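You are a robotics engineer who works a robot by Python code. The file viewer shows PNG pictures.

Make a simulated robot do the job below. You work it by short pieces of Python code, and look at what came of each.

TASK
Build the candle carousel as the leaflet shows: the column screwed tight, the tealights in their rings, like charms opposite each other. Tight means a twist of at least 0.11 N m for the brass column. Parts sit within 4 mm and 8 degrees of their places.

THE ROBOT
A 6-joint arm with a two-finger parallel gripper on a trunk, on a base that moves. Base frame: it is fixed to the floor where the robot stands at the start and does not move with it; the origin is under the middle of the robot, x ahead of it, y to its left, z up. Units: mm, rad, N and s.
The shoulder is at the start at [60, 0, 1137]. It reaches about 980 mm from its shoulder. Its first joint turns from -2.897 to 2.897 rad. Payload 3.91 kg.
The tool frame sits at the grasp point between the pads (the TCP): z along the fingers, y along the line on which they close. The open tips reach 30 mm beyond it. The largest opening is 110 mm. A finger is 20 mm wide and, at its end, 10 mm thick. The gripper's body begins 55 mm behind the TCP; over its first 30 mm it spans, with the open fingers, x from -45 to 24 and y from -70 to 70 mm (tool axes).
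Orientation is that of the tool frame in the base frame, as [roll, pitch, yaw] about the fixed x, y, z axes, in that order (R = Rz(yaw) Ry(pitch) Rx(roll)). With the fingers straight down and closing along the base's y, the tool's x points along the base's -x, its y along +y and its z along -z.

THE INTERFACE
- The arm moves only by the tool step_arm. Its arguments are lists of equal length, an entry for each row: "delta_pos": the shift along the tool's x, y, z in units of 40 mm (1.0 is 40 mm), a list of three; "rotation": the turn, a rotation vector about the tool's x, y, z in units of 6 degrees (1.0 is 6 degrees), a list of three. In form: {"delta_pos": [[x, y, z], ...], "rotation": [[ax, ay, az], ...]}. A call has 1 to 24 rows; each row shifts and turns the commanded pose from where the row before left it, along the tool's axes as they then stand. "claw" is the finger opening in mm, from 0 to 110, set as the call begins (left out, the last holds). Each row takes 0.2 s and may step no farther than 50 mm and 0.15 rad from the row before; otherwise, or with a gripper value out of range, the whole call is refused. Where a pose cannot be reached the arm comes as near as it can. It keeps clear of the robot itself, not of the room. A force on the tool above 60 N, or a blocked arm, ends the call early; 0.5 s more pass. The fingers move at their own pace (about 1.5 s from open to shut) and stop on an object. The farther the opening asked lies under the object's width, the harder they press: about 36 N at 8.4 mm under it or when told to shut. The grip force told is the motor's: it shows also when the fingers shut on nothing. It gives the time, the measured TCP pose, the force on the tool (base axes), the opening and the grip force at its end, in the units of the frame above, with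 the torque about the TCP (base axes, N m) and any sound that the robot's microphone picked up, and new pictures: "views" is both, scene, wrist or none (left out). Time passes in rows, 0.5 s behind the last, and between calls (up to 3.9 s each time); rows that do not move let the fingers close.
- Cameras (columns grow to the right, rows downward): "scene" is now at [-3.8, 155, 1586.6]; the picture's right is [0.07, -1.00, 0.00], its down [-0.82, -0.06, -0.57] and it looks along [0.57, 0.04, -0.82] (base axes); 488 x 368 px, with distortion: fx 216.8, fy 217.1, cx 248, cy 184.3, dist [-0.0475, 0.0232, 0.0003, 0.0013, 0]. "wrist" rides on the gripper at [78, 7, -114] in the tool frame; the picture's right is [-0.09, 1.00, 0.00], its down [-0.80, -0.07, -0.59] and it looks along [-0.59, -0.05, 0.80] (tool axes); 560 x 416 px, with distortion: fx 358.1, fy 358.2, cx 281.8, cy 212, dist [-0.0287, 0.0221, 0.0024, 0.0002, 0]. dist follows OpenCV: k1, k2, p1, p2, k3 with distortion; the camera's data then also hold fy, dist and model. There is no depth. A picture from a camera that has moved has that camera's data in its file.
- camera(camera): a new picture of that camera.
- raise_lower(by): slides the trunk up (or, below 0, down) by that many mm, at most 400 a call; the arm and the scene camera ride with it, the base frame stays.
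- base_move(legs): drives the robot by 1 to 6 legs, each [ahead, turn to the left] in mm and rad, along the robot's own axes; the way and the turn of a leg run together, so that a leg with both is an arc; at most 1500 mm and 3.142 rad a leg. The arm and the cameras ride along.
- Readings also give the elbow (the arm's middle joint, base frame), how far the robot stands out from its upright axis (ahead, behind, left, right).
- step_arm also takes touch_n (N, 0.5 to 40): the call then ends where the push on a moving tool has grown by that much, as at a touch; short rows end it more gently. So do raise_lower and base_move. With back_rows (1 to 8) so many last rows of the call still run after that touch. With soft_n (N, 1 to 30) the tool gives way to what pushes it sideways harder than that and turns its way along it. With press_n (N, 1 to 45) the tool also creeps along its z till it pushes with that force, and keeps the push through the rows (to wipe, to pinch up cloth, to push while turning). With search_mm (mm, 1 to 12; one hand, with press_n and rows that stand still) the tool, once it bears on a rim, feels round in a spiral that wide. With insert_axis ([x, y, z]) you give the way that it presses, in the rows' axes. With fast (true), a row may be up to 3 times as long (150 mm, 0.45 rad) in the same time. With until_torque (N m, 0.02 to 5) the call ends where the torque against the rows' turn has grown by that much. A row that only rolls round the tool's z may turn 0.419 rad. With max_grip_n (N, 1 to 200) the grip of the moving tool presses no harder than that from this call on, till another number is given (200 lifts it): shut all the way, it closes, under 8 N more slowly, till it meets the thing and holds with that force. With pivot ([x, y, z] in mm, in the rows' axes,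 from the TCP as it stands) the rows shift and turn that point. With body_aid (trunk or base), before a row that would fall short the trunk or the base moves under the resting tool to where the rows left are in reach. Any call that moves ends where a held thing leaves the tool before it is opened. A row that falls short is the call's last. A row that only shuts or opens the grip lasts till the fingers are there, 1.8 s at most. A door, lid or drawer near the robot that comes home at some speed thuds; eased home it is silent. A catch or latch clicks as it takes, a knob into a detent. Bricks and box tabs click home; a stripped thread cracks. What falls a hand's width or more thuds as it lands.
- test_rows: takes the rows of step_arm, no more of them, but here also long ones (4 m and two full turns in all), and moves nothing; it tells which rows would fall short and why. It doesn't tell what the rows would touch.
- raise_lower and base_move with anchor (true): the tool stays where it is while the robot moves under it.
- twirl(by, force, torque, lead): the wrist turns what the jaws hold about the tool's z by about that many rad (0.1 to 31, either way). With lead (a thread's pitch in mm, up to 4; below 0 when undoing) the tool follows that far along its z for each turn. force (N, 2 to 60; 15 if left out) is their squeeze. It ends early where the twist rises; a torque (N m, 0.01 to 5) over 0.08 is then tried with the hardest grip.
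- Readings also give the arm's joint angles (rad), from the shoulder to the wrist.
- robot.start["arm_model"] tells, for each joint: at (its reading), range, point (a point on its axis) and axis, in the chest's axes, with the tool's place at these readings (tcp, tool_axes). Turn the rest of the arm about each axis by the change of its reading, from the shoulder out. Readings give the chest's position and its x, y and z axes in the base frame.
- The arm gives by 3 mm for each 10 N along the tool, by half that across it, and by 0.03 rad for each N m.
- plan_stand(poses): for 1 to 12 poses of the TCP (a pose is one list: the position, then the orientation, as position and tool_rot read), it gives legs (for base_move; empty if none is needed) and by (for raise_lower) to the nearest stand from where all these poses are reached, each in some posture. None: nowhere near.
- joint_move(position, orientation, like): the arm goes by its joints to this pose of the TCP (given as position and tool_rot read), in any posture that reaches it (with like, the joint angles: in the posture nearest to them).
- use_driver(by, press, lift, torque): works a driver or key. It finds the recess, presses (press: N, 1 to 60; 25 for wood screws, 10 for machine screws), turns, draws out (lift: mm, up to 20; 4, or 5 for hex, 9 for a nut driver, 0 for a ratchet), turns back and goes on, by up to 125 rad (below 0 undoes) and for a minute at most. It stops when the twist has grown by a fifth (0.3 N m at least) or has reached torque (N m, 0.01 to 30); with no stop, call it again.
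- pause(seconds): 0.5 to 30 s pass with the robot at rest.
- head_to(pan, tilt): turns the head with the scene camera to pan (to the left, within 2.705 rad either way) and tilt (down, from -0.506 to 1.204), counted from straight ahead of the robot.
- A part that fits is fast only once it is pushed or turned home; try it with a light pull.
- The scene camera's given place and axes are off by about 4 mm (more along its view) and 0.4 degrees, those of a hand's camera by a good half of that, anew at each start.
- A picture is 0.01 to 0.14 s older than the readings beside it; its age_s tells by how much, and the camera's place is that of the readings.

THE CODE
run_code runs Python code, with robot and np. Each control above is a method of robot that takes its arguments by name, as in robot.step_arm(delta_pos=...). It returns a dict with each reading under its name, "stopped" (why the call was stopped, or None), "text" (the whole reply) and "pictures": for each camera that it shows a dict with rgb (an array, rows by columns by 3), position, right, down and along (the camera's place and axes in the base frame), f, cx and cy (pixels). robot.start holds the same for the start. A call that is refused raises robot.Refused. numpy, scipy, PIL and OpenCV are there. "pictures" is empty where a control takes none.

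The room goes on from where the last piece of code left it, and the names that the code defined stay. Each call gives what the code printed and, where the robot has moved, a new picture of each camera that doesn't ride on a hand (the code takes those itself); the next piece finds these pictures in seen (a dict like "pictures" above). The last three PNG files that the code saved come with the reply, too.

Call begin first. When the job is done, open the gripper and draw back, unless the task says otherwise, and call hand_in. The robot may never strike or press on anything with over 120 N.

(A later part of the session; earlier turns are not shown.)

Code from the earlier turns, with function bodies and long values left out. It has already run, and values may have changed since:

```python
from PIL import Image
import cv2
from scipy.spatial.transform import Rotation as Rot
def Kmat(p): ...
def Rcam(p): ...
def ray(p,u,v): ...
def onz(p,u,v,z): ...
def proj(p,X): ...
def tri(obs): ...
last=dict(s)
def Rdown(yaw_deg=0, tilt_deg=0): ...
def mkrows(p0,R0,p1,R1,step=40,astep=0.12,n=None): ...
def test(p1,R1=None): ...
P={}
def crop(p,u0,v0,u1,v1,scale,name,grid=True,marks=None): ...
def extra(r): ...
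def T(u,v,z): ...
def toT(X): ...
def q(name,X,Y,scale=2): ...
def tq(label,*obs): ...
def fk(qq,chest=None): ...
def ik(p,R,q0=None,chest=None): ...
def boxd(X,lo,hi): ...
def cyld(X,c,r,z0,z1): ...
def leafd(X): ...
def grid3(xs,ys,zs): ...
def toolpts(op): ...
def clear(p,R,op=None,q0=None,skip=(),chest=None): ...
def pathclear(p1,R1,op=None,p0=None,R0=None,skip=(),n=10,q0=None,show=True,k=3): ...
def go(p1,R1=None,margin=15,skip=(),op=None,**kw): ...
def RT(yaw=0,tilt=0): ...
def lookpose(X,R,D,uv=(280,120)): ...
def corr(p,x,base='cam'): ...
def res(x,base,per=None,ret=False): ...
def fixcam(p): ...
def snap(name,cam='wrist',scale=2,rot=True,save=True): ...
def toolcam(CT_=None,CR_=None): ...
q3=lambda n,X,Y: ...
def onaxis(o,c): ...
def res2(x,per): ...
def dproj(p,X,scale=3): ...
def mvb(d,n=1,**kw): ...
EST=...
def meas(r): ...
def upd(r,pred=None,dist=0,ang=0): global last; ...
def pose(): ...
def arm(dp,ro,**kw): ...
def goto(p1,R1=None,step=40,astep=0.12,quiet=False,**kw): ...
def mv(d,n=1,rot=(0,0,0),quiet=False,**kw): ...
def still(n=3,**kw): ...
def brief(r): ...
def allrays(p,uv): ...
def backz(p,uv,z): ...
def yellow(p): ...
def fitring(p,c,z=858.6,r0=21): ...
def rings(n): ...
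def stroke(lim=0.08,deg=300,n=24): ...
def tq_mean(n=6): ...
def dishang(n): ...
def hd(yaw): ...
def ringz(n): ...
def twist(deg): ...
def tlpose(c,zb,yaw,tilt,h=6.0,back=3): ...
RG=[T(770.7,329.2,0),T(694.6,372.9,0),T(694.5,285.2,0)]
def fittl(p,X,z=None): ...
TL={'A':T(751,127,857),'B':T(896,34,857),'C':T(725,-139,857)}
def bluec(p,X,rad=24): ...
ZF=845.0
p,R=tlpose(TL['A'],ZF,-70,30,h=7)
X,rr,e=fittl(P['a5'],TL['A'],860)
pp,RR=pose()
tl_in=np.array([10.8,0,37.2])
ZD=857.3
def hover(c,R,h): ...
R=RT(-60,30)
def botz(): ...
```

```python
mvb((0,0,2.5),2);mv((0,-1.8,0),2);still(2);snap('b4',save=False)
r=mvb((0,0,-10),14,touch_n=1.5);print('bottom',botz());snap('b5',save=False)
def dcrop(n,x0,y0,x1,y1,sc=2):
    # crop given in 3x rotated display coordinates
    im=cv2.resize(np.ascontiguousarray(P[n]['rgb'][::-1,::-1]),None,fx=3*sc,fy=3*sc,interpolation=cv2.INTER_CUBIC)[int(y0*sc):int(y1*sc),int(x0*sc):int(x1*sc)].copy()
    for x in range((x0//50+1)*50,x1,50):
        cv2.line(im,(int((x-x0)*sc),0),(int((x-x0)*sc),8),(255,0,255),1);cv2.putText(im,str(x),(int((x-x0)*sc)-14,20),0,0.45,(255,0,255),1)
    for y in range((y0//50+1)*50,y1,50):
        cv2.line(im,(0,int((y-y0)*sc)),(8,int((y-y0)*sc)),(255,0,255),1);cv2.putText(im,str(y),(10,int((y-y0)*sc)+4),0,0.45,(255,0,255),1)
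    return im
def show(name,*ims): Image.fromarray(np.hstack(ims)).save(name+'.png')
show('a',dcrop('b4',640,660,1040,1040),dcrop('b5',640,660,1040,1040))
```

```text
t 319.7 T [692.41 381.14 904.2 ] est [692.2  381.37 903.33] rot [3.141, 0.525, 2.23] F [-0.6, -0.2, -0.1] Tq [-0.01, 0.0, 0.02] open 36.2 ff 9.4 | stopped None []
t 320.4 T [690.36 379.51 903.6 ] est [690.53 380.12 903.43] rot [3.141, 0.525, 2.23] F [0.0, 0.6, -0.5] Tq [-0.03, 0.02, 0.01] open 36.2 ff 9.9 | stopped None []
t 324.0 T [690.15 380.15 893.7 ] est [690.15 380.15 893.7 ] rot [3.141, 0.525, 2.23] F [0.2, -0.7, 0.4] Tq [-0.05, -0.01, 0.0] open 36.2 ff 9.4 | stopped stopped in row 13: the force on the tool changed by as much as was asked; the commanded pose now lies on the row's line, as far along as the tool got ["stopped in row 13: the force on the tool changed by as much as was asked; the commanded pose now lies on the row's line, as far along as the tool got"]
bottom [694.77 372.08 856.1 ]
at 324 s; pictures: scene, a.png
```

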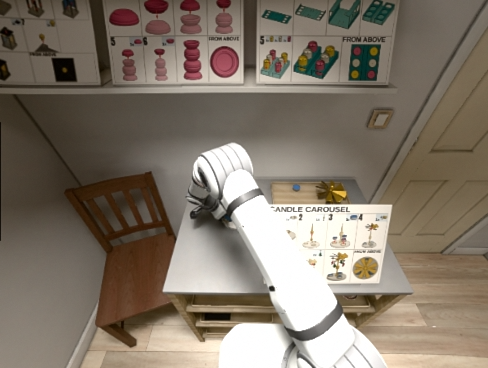

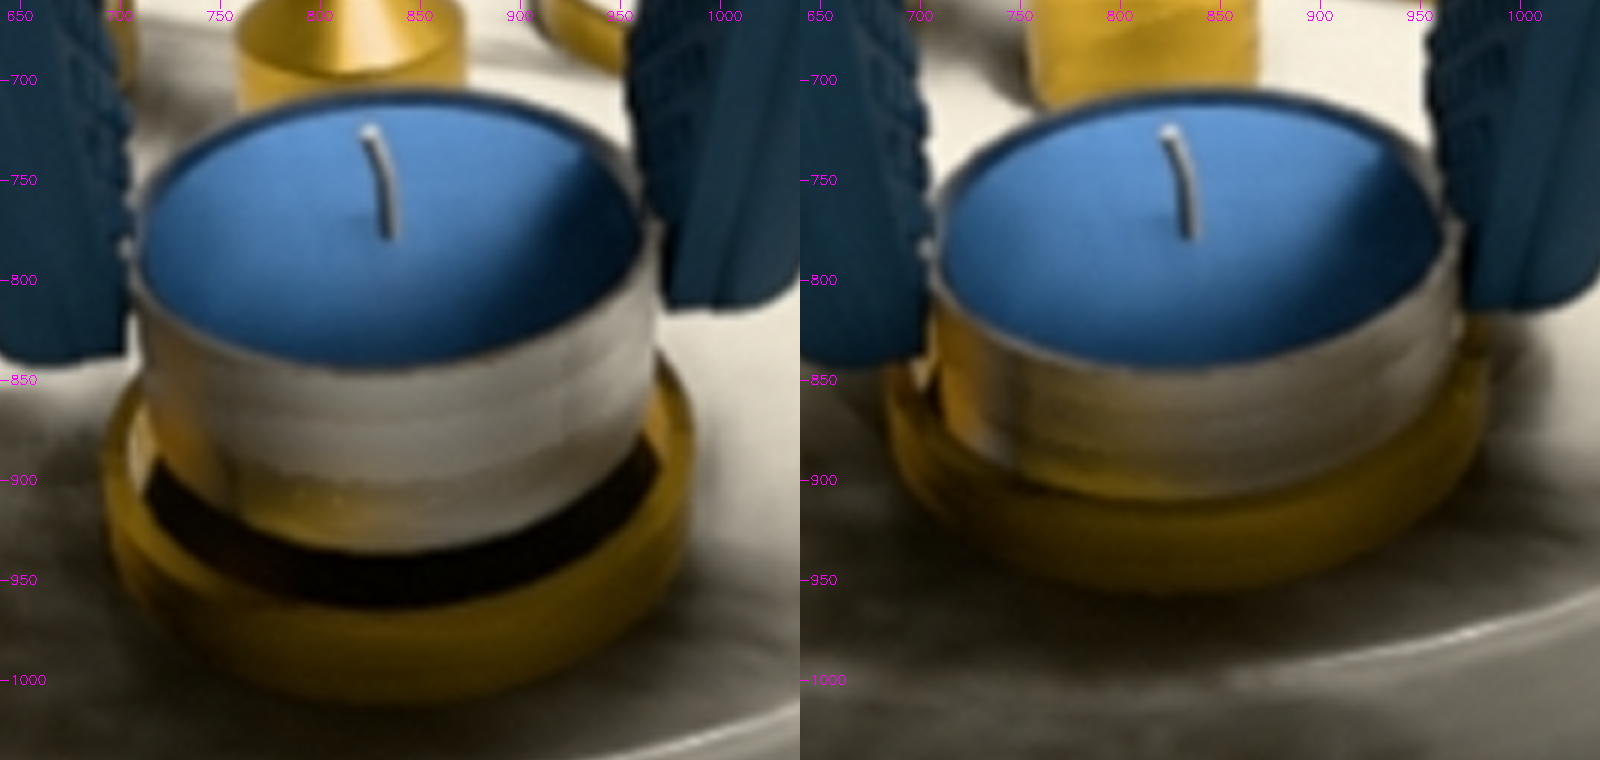

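```python
def upd(r,pred=None,dist=0,ang=0):
    global last
    if 'position' not in r: return r
    pm,Rm=meas(r);same=np.linalg.norm(pm-np.array(last['position']))<0.35
    if pred is None and same: last=r; return r
    last=r
    if pred is None or np.linalg.norm(pred[0]-pm)>4.2 or Rot.from_matrix(pred[1].T@Rm).magnitude()>0.018:
        EST.update(p=pm,R=Rm,vp=0.5,vr=0.003**2); return r
    if same and dist<0.01 and ang<1e-4: return r
    vp=EST['vp']+0.02+(0.002*dist)**2+(0.4*ang)**2; k=vp/(vp+0.55)
    vr=EST['vr']+0.0004**2+(1e-5*dist)**2+(0.003*ang)**2; kr=vr/(vr+0.003**2)
    EST.update(p=pred[0]+k*(pm-pred[0]),R=pred[1]@Rot.from_rotvec(kr*Rot.from_matrix(pred[1].T@Rm).as_rotvec()).as_matrix(),vp=vp*(1-k),vr=vr*(1-kr))
    return r
ZD=856.5
still(5,claw=47);mv((0,0,-50),5);still(2);snap('b6',scale=2)
go(T(660,430,1130),RT(-60,30))
go(T(740,150,1150),RT(-30,30))
R=RT(-30,30);p,R=tlpose(T(898.5,34.3,0),ZF,-30,30,h=7)
go(T(820,90,1010),R,claw=54)
print(clear(p,R,op=54)[0][:5])
go(p+[0,0,25],R,step=25);still(2);snap('a3',scale=2)
X,rr,e=fittl(P['a3'],T(898.5,34.3,860.4));print(toT(X),rr,e)
tq('B',(P['a3'],*proj(P['a3'],X)),(P['k2'],*proj(P['k2'],T(898.81,34.19,857))),(P['k7'],*proj(P['k7'],T(898.01,34.28,857))))
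```

```text
t 327.3 T [677.47 401.75 938.6 ] est [677.72 401.87 937.38] rot [-3.14, 0.523, 2.231] F [-0.3, 1.1, -0.1] Tq [0.0, -0.01, -0.01] open 47.4 ff 0.0 | stopped None []
t 329.4 T [ 659.32  431.1  1130.9 ] est [ 659.76  430.4  1130.32] rot [3.14, 0.523, 2.242] F [-0.4, -0.2, 0.3] Tq [0.0, 0.0, 0.0] open 47.4 ff 0.0 | stopped None []
t 331.4 T [ 741.    150.49 1151.3 ] est [ 740.52  150.26 1150.68] rot [3.141, 0.52, 2.756] F [-0.1, 0.4, 0.0] Tq [-0.02, 0.0, -0.03] open 47.4 ff 0.2 | stopped None []
t 332.8 T [ 819.97   89.36 1009.3 ] est [ 819.99   89.72 1009.69] rot [-3.139, 0.528, 2.768] F [0.7, 0.2, -0.1] Tq [-0.03, -0.01, 0.0] open 54.2 ff 0.2 | stopped None []
[(9.0, 'fing', 'table'), (40.5, 'fing', 'rotor'), (41.5, 'body', 'rotor'), (48.7, 'body', 'wall'), (54.5, 'fore', 'leaflet')]
t 334.5 T [889.95  37.38 909.9 ] est [890.24  38.37 908.7 ] rot [-3.137, 0.525, 2.758] F [0.0, 0.1, -0.1] Tq [0.01, -0.04, 0.02] open 54.2 ff 0.0 | stopped None []
[897.08  35.98 860.4 ] 17.67876149617762 0.11585505567012104
B [896.64  35.8  860.1 ] [0.57 0.37 0.86]
at 335 s; pictures: scene, b6.png, a3.png
```

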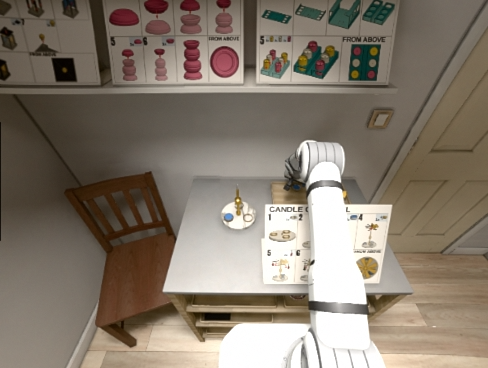

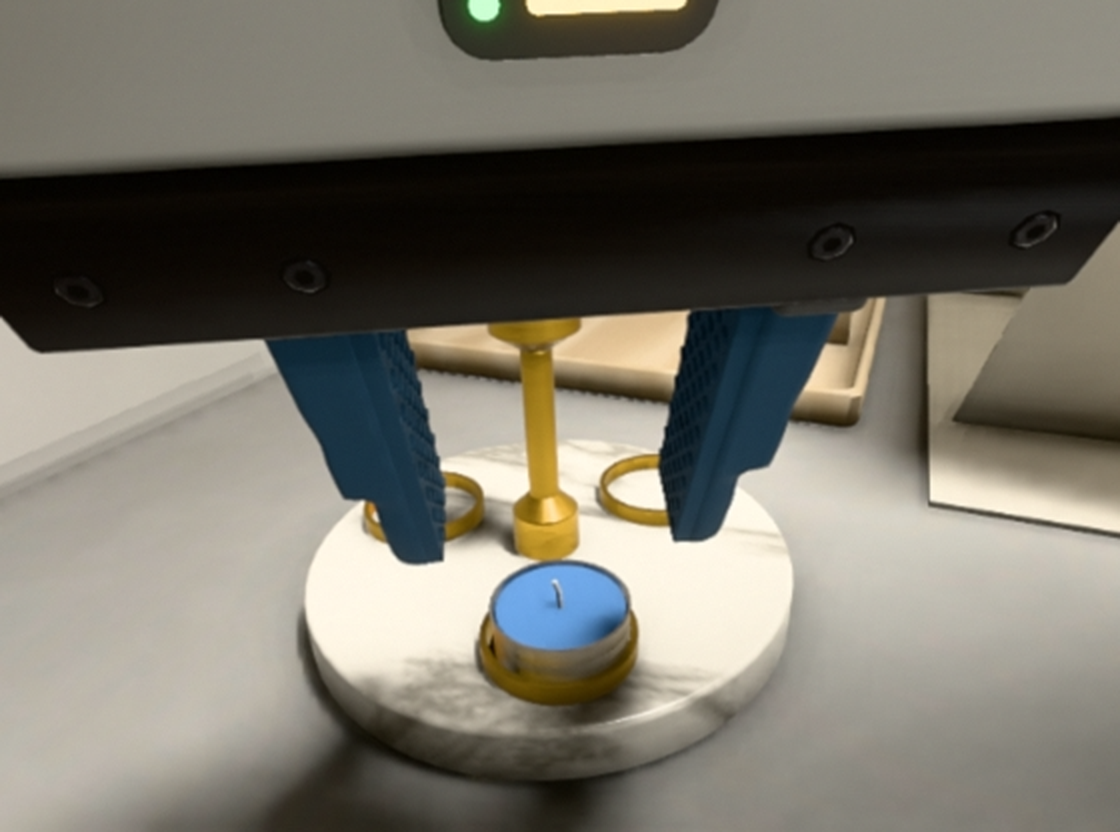

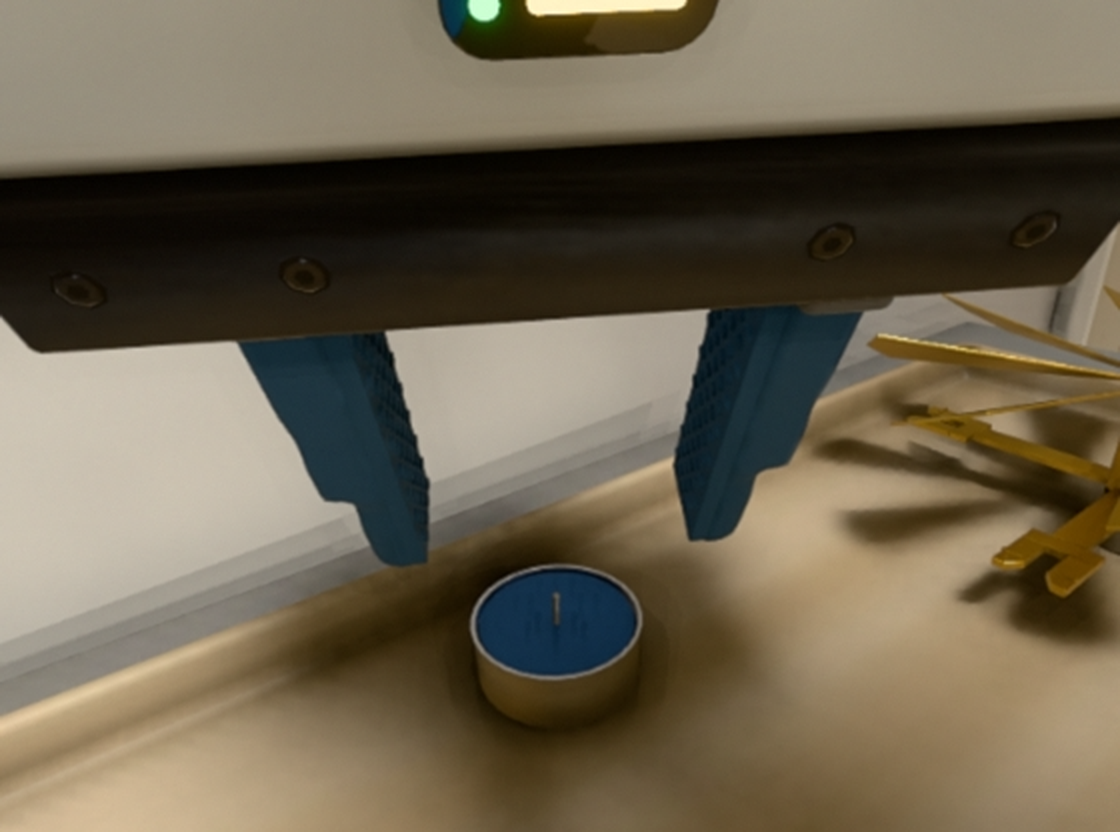

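```python
def picktl(X,yaw):
    global tl_in
    p,R=tlpose(X,ZF,yaw,30,h=7)
    goto(p,R,step=7);still(2);snap('a5',save=False)
    X,rr,e=fittl(P['a5'],X,860.4);print(toT(X),rr,e)
    pp,RR=pose();d=RR.T@(np.array([X[0],X[1],ZF])-pp);print('in tool',d)
    if abs(d[1])>0.8: mv((0,d[1],0),2)
    still(8,claw=0,max_grip_n=12);brief(last);tl_in=np.array([d[0],0,d[2]])
    mvb((0,0,40),4);still(2);snap('a7',save=False)
picktl(T(896.9,35.9,860.4),-30)
show('a',dcrop('b1',640,660,1040,1040),dcrop('a7',640,660,1040,1040))
go(T(800,80,1030),RT(-30,30))
```

```text
t 336.3 T [888.9   40.66 883.  ] est [888.83  40.59 882.99] rot [3.136, 0.521, 2.753] F [-0.1, 0.7, 0.6] Tq [0.0, -0.03, 0.04] open 54.2 ff 0.1 | stopped None []
[897.01  35.63 860.4 ] 17.568949366868893 0.10268183081931226
in tool [10.68 -0.25 37.69]
t 339.9 T [889.43  40.89 883.  ] est [888.97  40.66 882.99] rot [3.136, 0.519, 2.753] F [0.2, -0.8, 0.5] Tq [-0.02, -0.02, -0.01] open 36.2 ff 10.5 | stopped None ['mean force: [0.0, -0.02, 0.38]']
t 341.1 T [890.96  40.97 921.8 ] est [889.39  40.72 922.74] rot [3.137, 0.519, 2.753] F [-0.3, -0.2, 0.3] Tq [0.01, 0.0, -0.02] open 36.2 ff 10.5 | stopped None []
t 342.9 T [ 797.84   77.96 1029.2 ] est [ 799.38   79.41 1029.77] rot [3.135, 0.524, 2.762] F [-0.4, 0.5, 0.0] Tq [0.01, 0.03, 0.01] open 36.2 ff 10.0 | stopped None []
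at 343 s; pictures: scene, a.png
```

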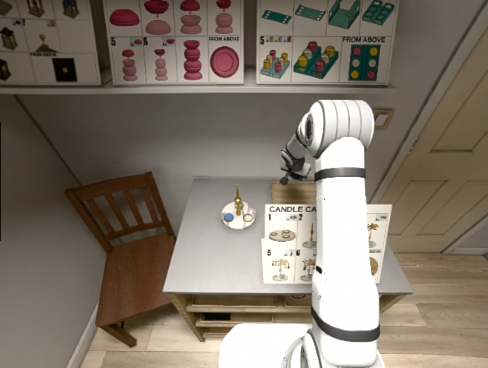

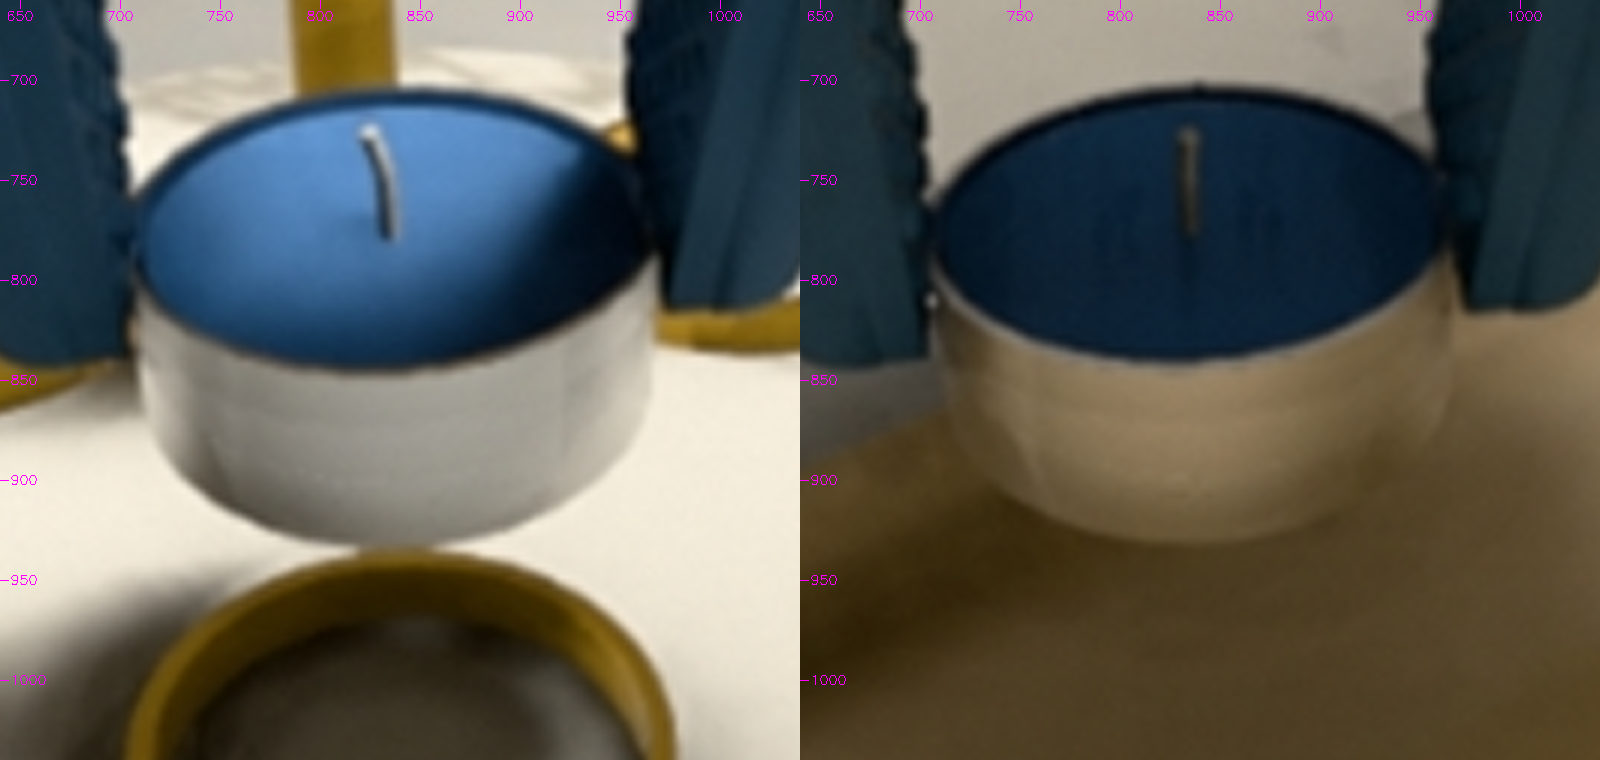

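```python
tl_in=np.array([10.7,0,37.4])
go(T(770,100,1050),RT(30,30));go(T(760,130,1030),RT(128,30));print(last['joint angles'])
R=RT(128,30);h=hover(RG[0],R,30)
for hh in(30,10,0): print(clear(hover(RG[0],R,hh),R,op=47,skip=('dish','table'))[0][:4])
go(h-45*hd(128)+[0,0,30],R,margin=12,step=25)
go(h,R,margin=6,step=12);still(2);snap('b1',scale=3)
print(toT(fitring(P['b1'],RG[0],z=859.5)[0]),fitring(P['b1'],RG[0],z=859.5)[1:])
```

```text
t 345.1 T [ 770.07  101.41 1051.1 ] est [ 770.03  100.56 1050.43] rot [-3.138, 0.525, -2.475] F [0.2, 0.8, 0.1] Tq [-0.01, 0.0, 0.0] open 36.2 ff 10.8 | stopped None []
t 348.6 T [ 758.83  130.28 1030.2 ] est [ 759.34  130.16 1030.11] rot [-3.141, 0.521, -0.769] F [0.5, -0.2, -0.1] Tq [0.0, -0.02, -0.02] open 36.2 ff 9.9 | stopped None []
[0.119, 0.993, 0.0, 1.11, 0.368, 1.431, -2.471]
[(13.2, 'fing', 'column'), (24.4, 'body', 'column'), (68.4, 'wrist', 'column'), (70.1, 'fore', 'leaflet')]
[(10.3, 'fing', 'column'), (21.1, 'body', 'column'), (53.6, 'fore', 'leaflet'), (55.8, 'elbow', 'leaflet')]
[(7.2, 'fing', 'column'), (16.1, 'body', 'column'), (47.6, 'elbow', 'leaflet'), (50.8, 'fore', 'leaflet')]
t 350.7 T [802.97 287.13 953.3 ] est [803.65 286.68 953.81] rot [3.14, 0.521, -0.769] F [-0.3, 1.0, 0.8] Tq [-0.01, -0.04, -0.02] open 36.2 ff 10.3 | stopped None []
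t 352.0 T [777.24 321.39 923.3 ] est [776.76 321.64 923.92] rot [3.141, 0.522, -0.764] F [1.0, 0.6, 0.4] Tq [0.0, -0.01, 0.0] open 36.2 ff 10.5 | stopped None []
[770.35 329.91 859.5 ] (np.float64(20.758476622553168), np.int64(2077))
at 353 s; pictures: scene, b1.png
```

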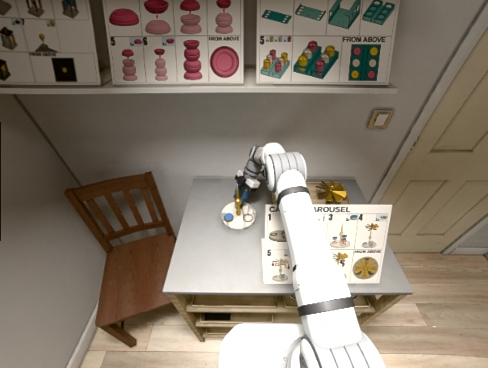

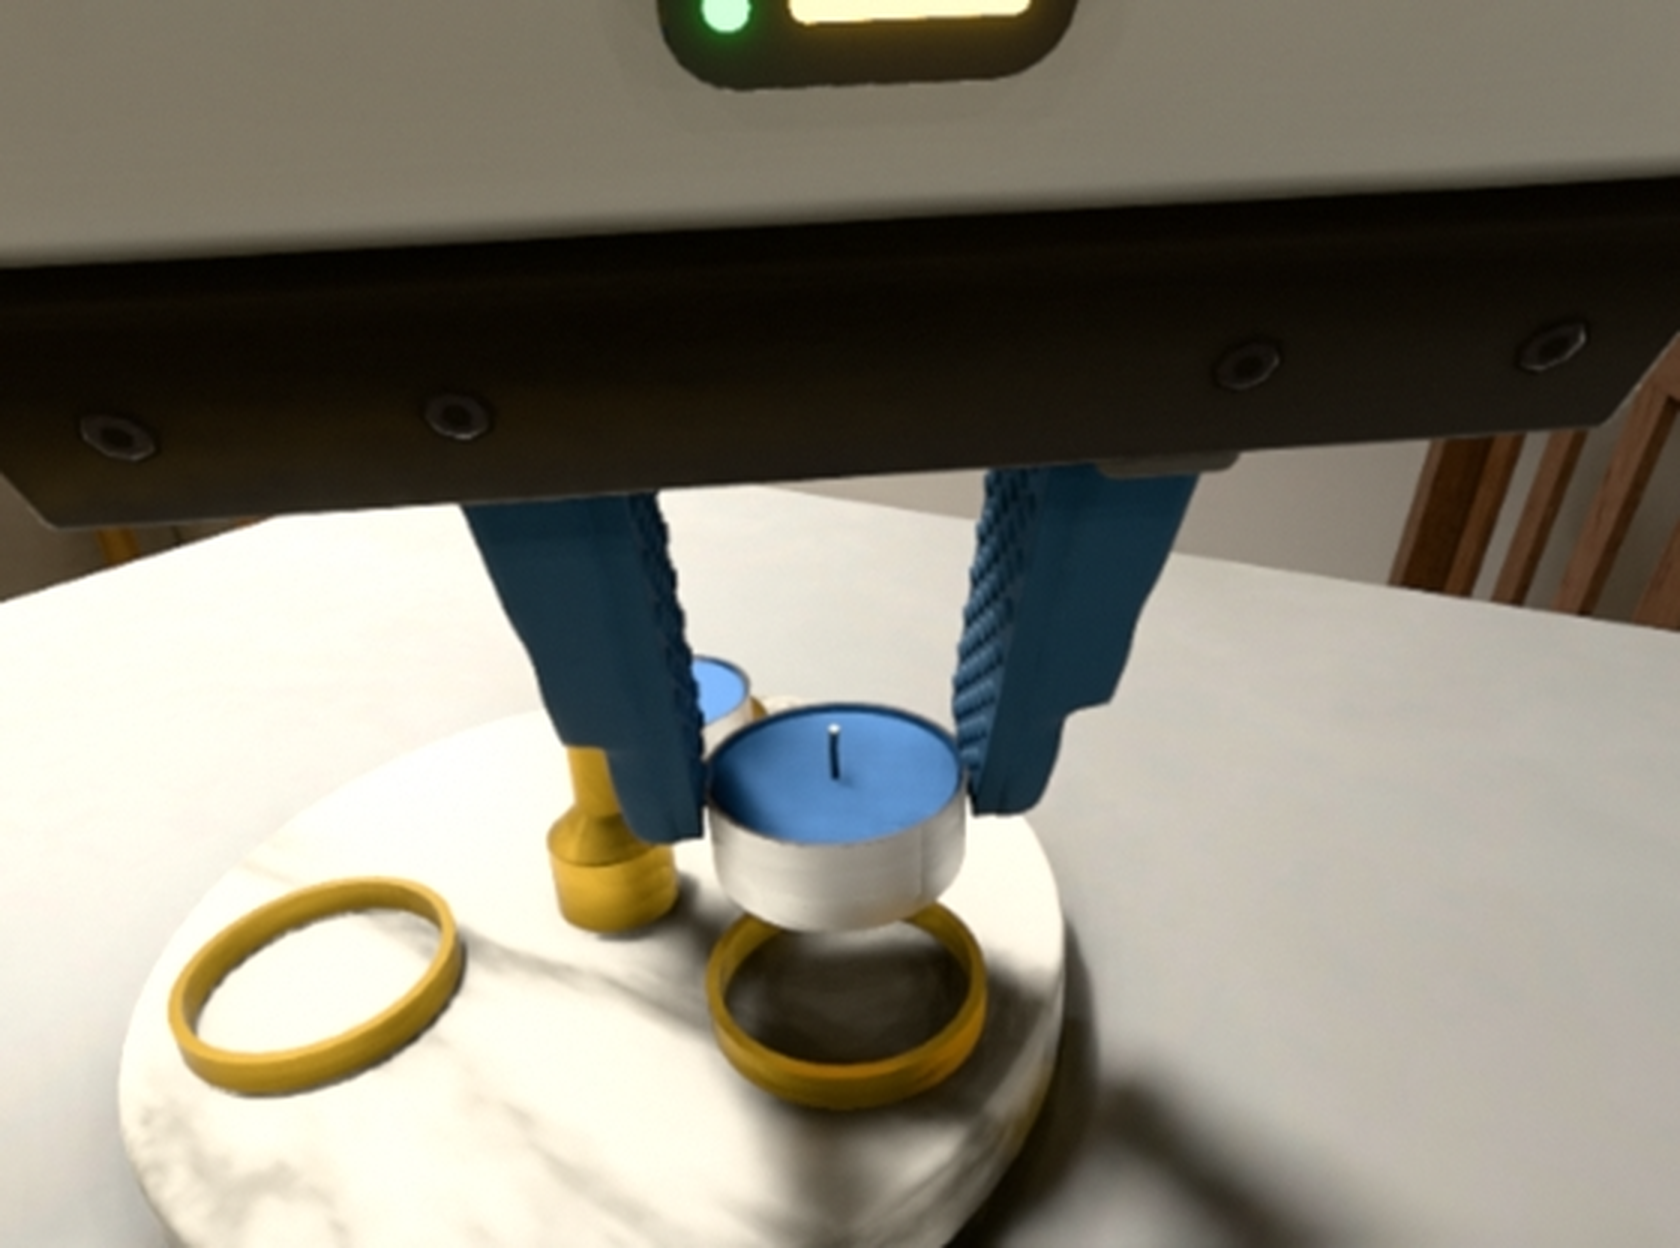

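```python
goto(hover(T(770.5,329.6,0),R,9.3),R,step=7);still(2);snap('b2',save=False);print(botz())
show('a',dcrop('b4',640,660,1040,1040),dcrop('b2',640,660,1040,1040))
```

```text
t 353.6 T [775.9  321.18 903.5 ] est [776.21 321.93 903.53] rot [3.138, 0.524, -0.761] F [-0.3, -0.3, -0.2] Tq [-0.01, -0.01, 0.0] open 36.2 ff 9.7 | stopped None []
[770.32 329.13 865.87]
at 354 s; pictures: scene, a.png
```

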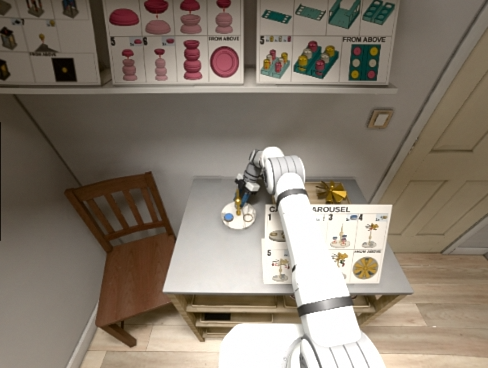

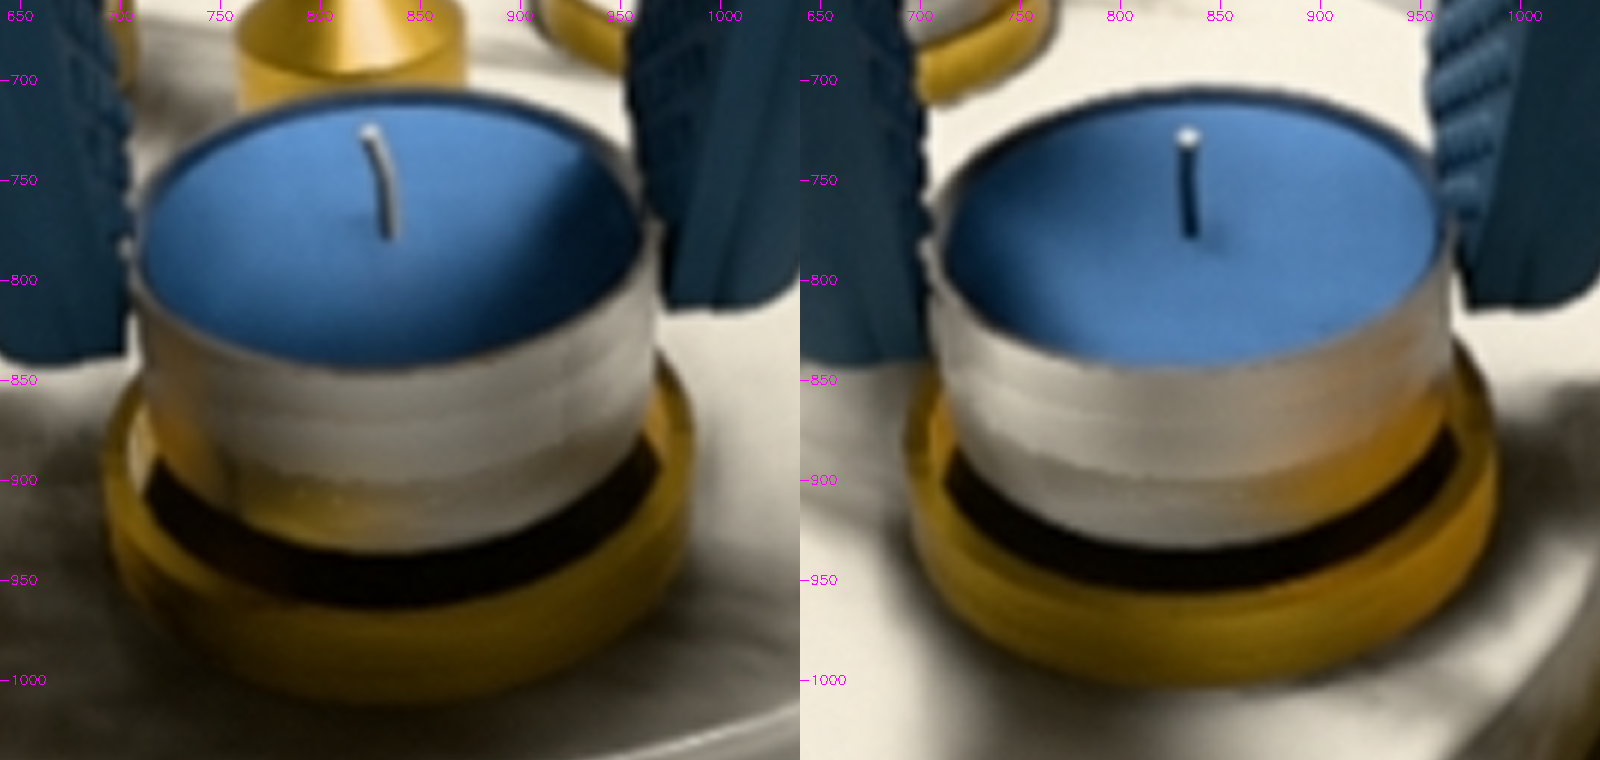

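```python
mvb(0.5*hd(128),1)
r=mvb((0,0,-11),15,touch_n=1.5);print('bottom',botz());snap('b3',save=False)
show('a',dcrop('b5',640,660,1040,1040),dcrop('b3',640,660,1040,1040))
```

```text
t 354.3 T [776.07 320.95 903.9 ] est [775.91 321.88 903.67] rot [3.14, 0.524, -0.761] F [0.4, 0.6, -0.3] Tq [0.03, 0.0, 0.03] open 36.2 ff 10.0 | stopped None []
t 355.8 T [775.71 322.01 900.  ] est [775.71 322.01 900.  ] rot [3.14, 0.524, -0.761] F [0.4, -0.4, -0.3] Tq [0.02, -0.04, -0.01] open 36.2 ff 10.2 | stopped stopped in row 5: the force on the tool changed by as much as was asked; the commanded pose now lies on the row's line, as far along as the tool got ["stopped in row 5: the force on the tool changed by as much as was asked; the commanded pose now lies on the row's line, as far along as the tool got"]
bottom [769.81 329.39 862.26]
at 356 s; pictures: scene, a.png
```

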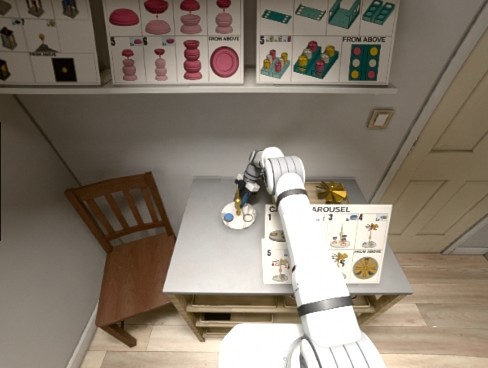

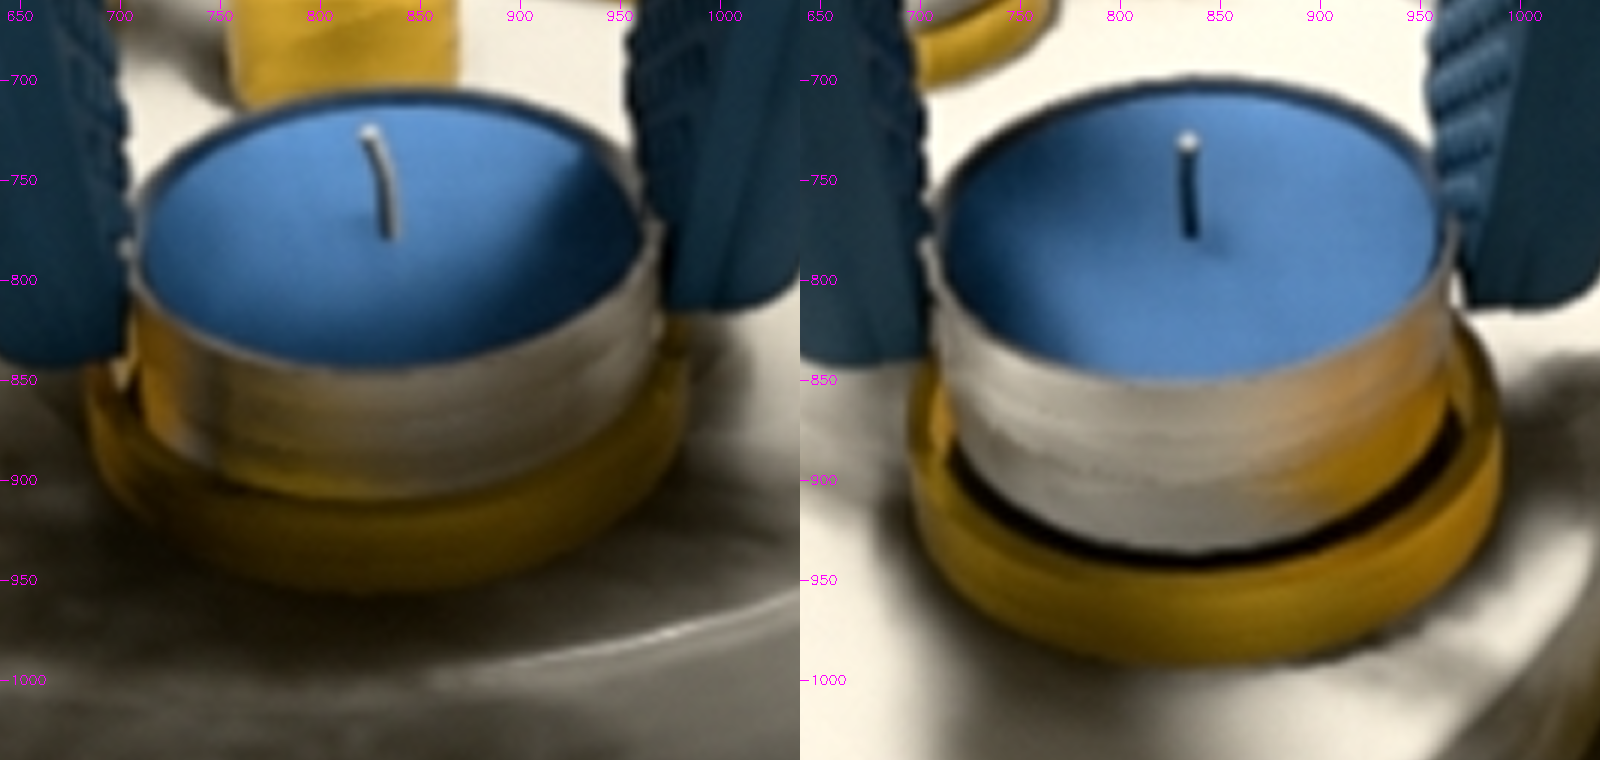

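```python
mvb((0,0,1.2),1);mvb(-1.6*hd(128),2)
r=mvb((0,0,-9),13,touch_n=1.5);print('bottom',botz());snap('b3',save=False)
show('a',dcrop('b5',640,660,1040,1040),dcrop('b3',640,660,1040,1040))
```

```text
t 356.2 T [776.11 322.66 902.4 ] est [775.9  322.33 901.78] rot [3.14, 0.524, -0.761] F [0.7, -0.3, 0.1] Tq [0.01, 0.02, -0.03] open 36.2 ff 9.7 | stopped None []
t 356.9 T [777.07 321.62 903.8 ] est [776.95 321.26 902.48] rot [3.14, 0.524, -0.761] F [-0.3, -0.1, -0.4] Tq [0.03, 0.03, -0.02] open 36.2 ff 10.7 | stopped None []
t 358.7 T [776.39 321.82 900.3 ] est [776.39 321.82 900.3 ] rot [3.14, 0.524, -0.761] F [-0.4, 0.0, -0.8] Tq [0.02, -0.02, 0.0] open 36.2 ff 10.2 | stopped stopped in row 7: the force on the tool changed by as much as was asked; the commanded pose now lies on the row's line, as far along as the tool got ["stopped in row 7: the force on the tool changed by as much as was asked; the commanded pose now lies on the row's line, as far along as the tool got"]
bottom [770.49 329.19 862.56]
at 359 s; pictures: scene, a.png
```

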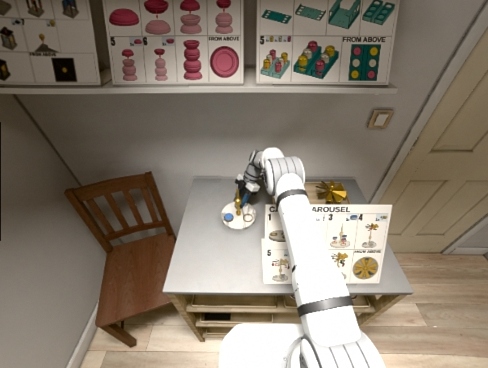

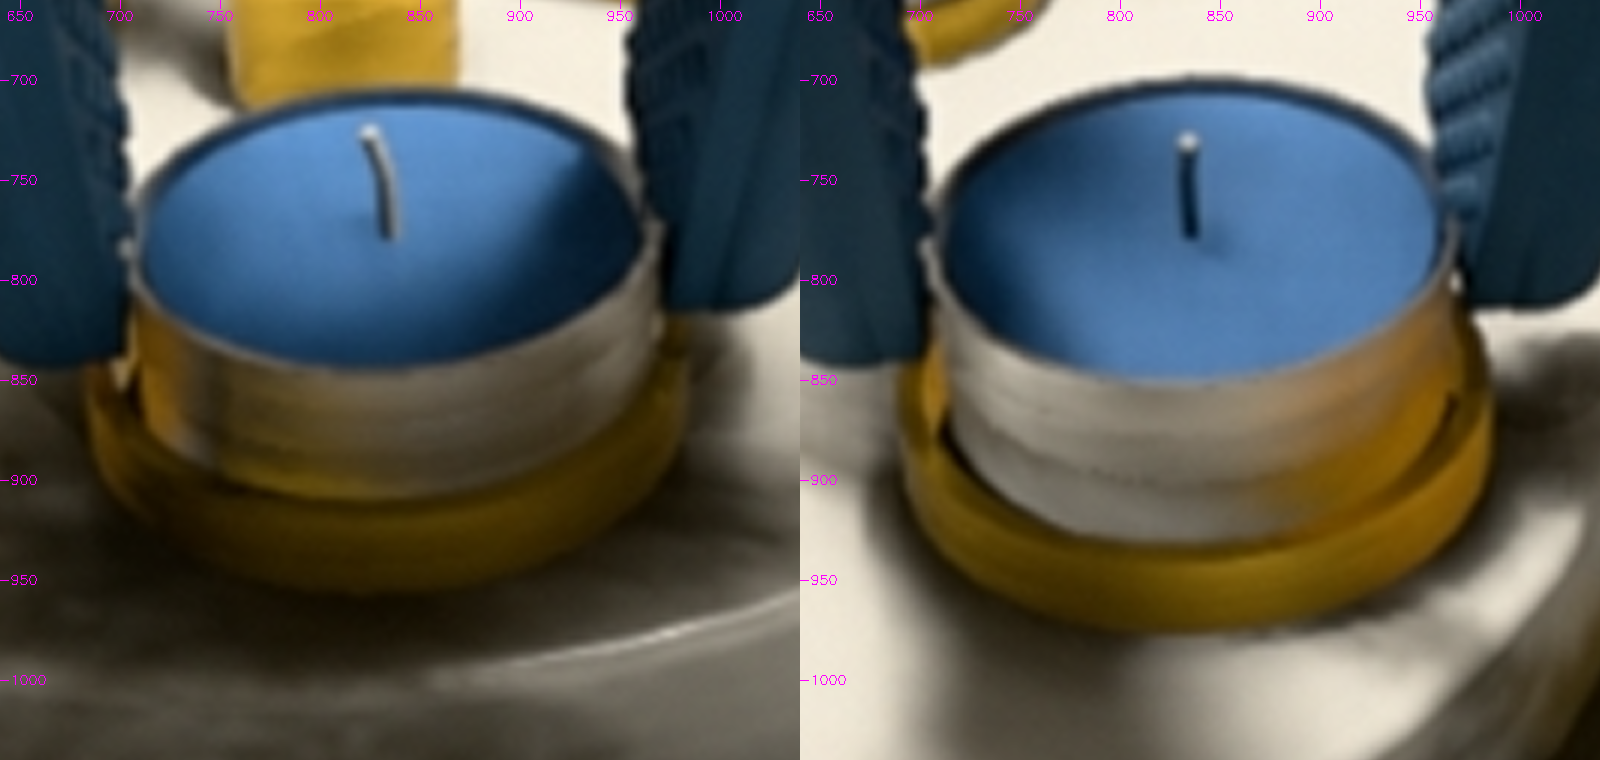

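```python
r=mvb((0,0,-7),10,touch_n=2.2);print('bottom',botz());snap('b3',save=False)
show('a',dcrop('b5',640,660,1040,1040),dcrop('b3',640,660,1040,1040))
```

```text
t 361.0 T [776.53 321.39 895.1 ] est [776.53 321.39 895.1 ] rot [3.14, 0.524, -0.761] F [-1.5, 0.2, 0.5] Tq [0.06, 0.03, -0.01] open 36.2 ff 10.2 | stopped stopped in row 9: the force on the tool changed by as much as was asked; the commanded pose now lies on the row's line, as far along as the tool got ["stopped in row 9: the force on the tool changed by as much as was asked; the commanded pose now lies on the row's line, as far along as the tool got"]
bottom [770.63 328.77 857.36]
at 361 s; pictures: scene, a.png
```

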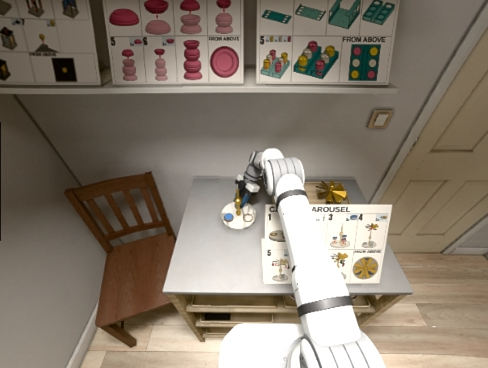

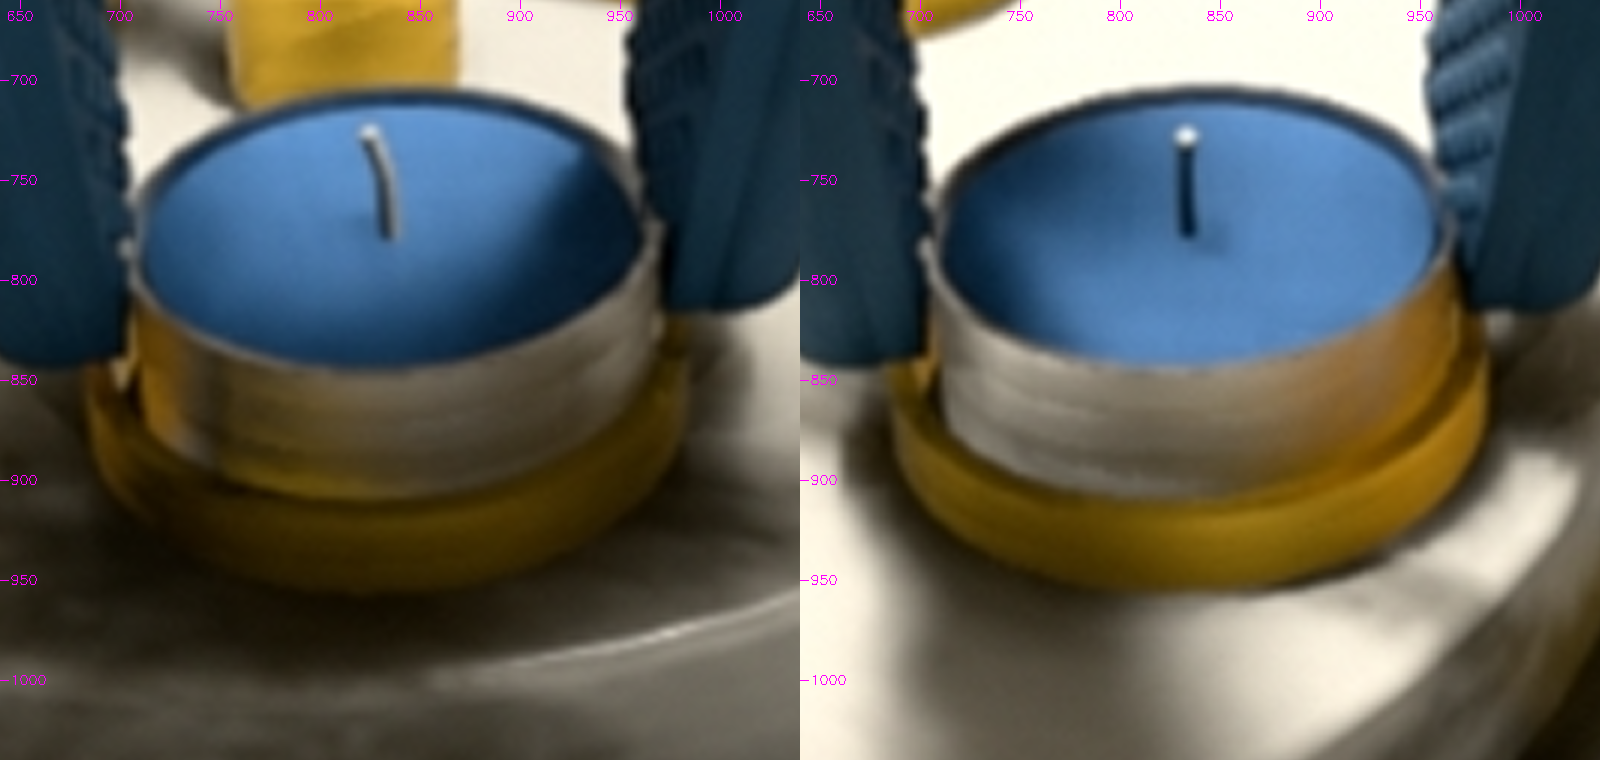

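```python
still(5,claw=45);mv((0,0,-50),6);still(2);snap('b6',scale=2)
go(T(790,200,1000),RT(128,30),margin=12)
go(T(760,100,1060),RT(90,10));go(T(740,-60,1060),RT(-30,0),claw=54)
R=RT(-30,0);p=T(724.6,-137.5,ZF+5+30)
print(clear(p,R,op=54)[0][:6]);print(clear(p,RT(0,0),op=54)[0][:6])
```

```text
t 363.9 T [792.81 300.19 940.2 ] est [792.44 301.26 938.93] rot [3.14, 0.524, -0.761] F [0.1, -0.2, -0.3] Tq [0.02, 0.01, 0.0] open 45.4 ff 0.0 | stopped None []
t 365.5 T [789.1  199.61 999.3 ] est [789.73 199.88 999.79] rot [-3.141, 0.523, -0.769] F [-0.4, 0.3, -0.5] Tq [-0.01, 0.01, -0.02] open 45.4 ff 0.1 | stopped None []
t 367.4 T [ 759.25  100.62 1060.5 ] est [ 759.72  100.23 1060.19] rot [-3.141, 0.175, -1.434] F [0.1, -0.6, 0.3] Tq [0.0, -0.02, -0.02] open 45.4 ff 0.1 | stopped None []
t 371.5 T [ 738.92  -59.31 1059.5 ] est [ 739.29  -59.55 1059.67] rot [-3.139, 0.001, 2.752] F [0.7, 0.4, 0.3] Tq [0.02, -0.02, 0.01] open 54.7 ff 0.1 | stopped None []
[(-5.1, 'fing', 'rack'), (7.0, 'fing', 'table'), (8.0, 'body', 'rack'), (9.1, 'fing', 'rotor'), (29.9, 'fore', 'leaflet'), (32.0, 'body', 'rotor')]
[(7.0, 'fing', 'table'), (8.2, 'body', 'rack'), (15.6, 'fing', 'rack'), (28.8, 'fing', 'rotor'), (29.8, 'fore', 'leaflet'), (32.0, 'body', 'rotor')]
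at 371 s; pictures: scene, b6.png
```

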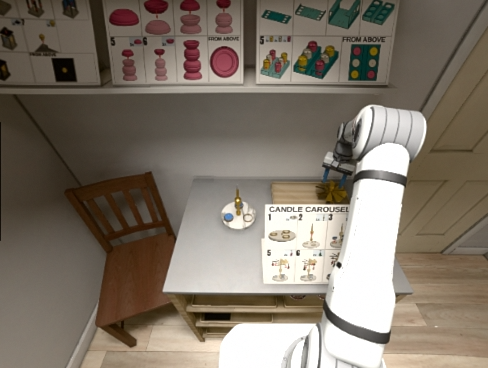

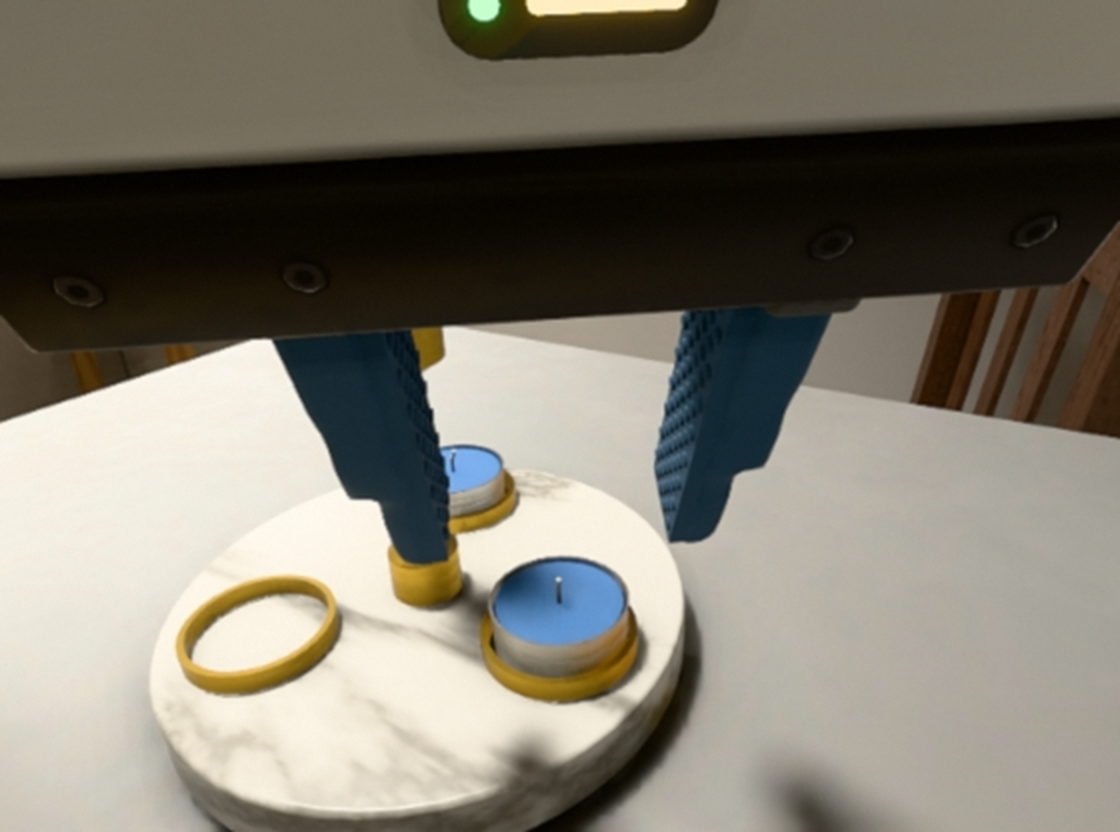

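```python
R=RT(0,0)
go(T(726,-137.5,1040),R)
go(T(726,-137.5,975),R,step=20);still(2);snap('a3',scale=3)
```

```text
t 372.9 T [ 726.24 -137.   1038.7 ] est [ 726.11 -137.27 1039.41] rot [3.135, -0.005, -2.993] F [0.3, 0.0, 0.2] Tq [0.02, 0.0, 0.0] open 54.7 ff 0.0 | stopped None []
t 374.1 T [ 725.61 -137.21  975.9 ] est [ 725.87 -137.4   975.31] rot [-3.141, 0.001, -3.004] F [-0.2, -0.6, 0.2] Tq [-0.01, -0.03, 0.0] open 54.7 ff 0.1 | stopped None []
at 375 s; pictures: scene, a3.png
```

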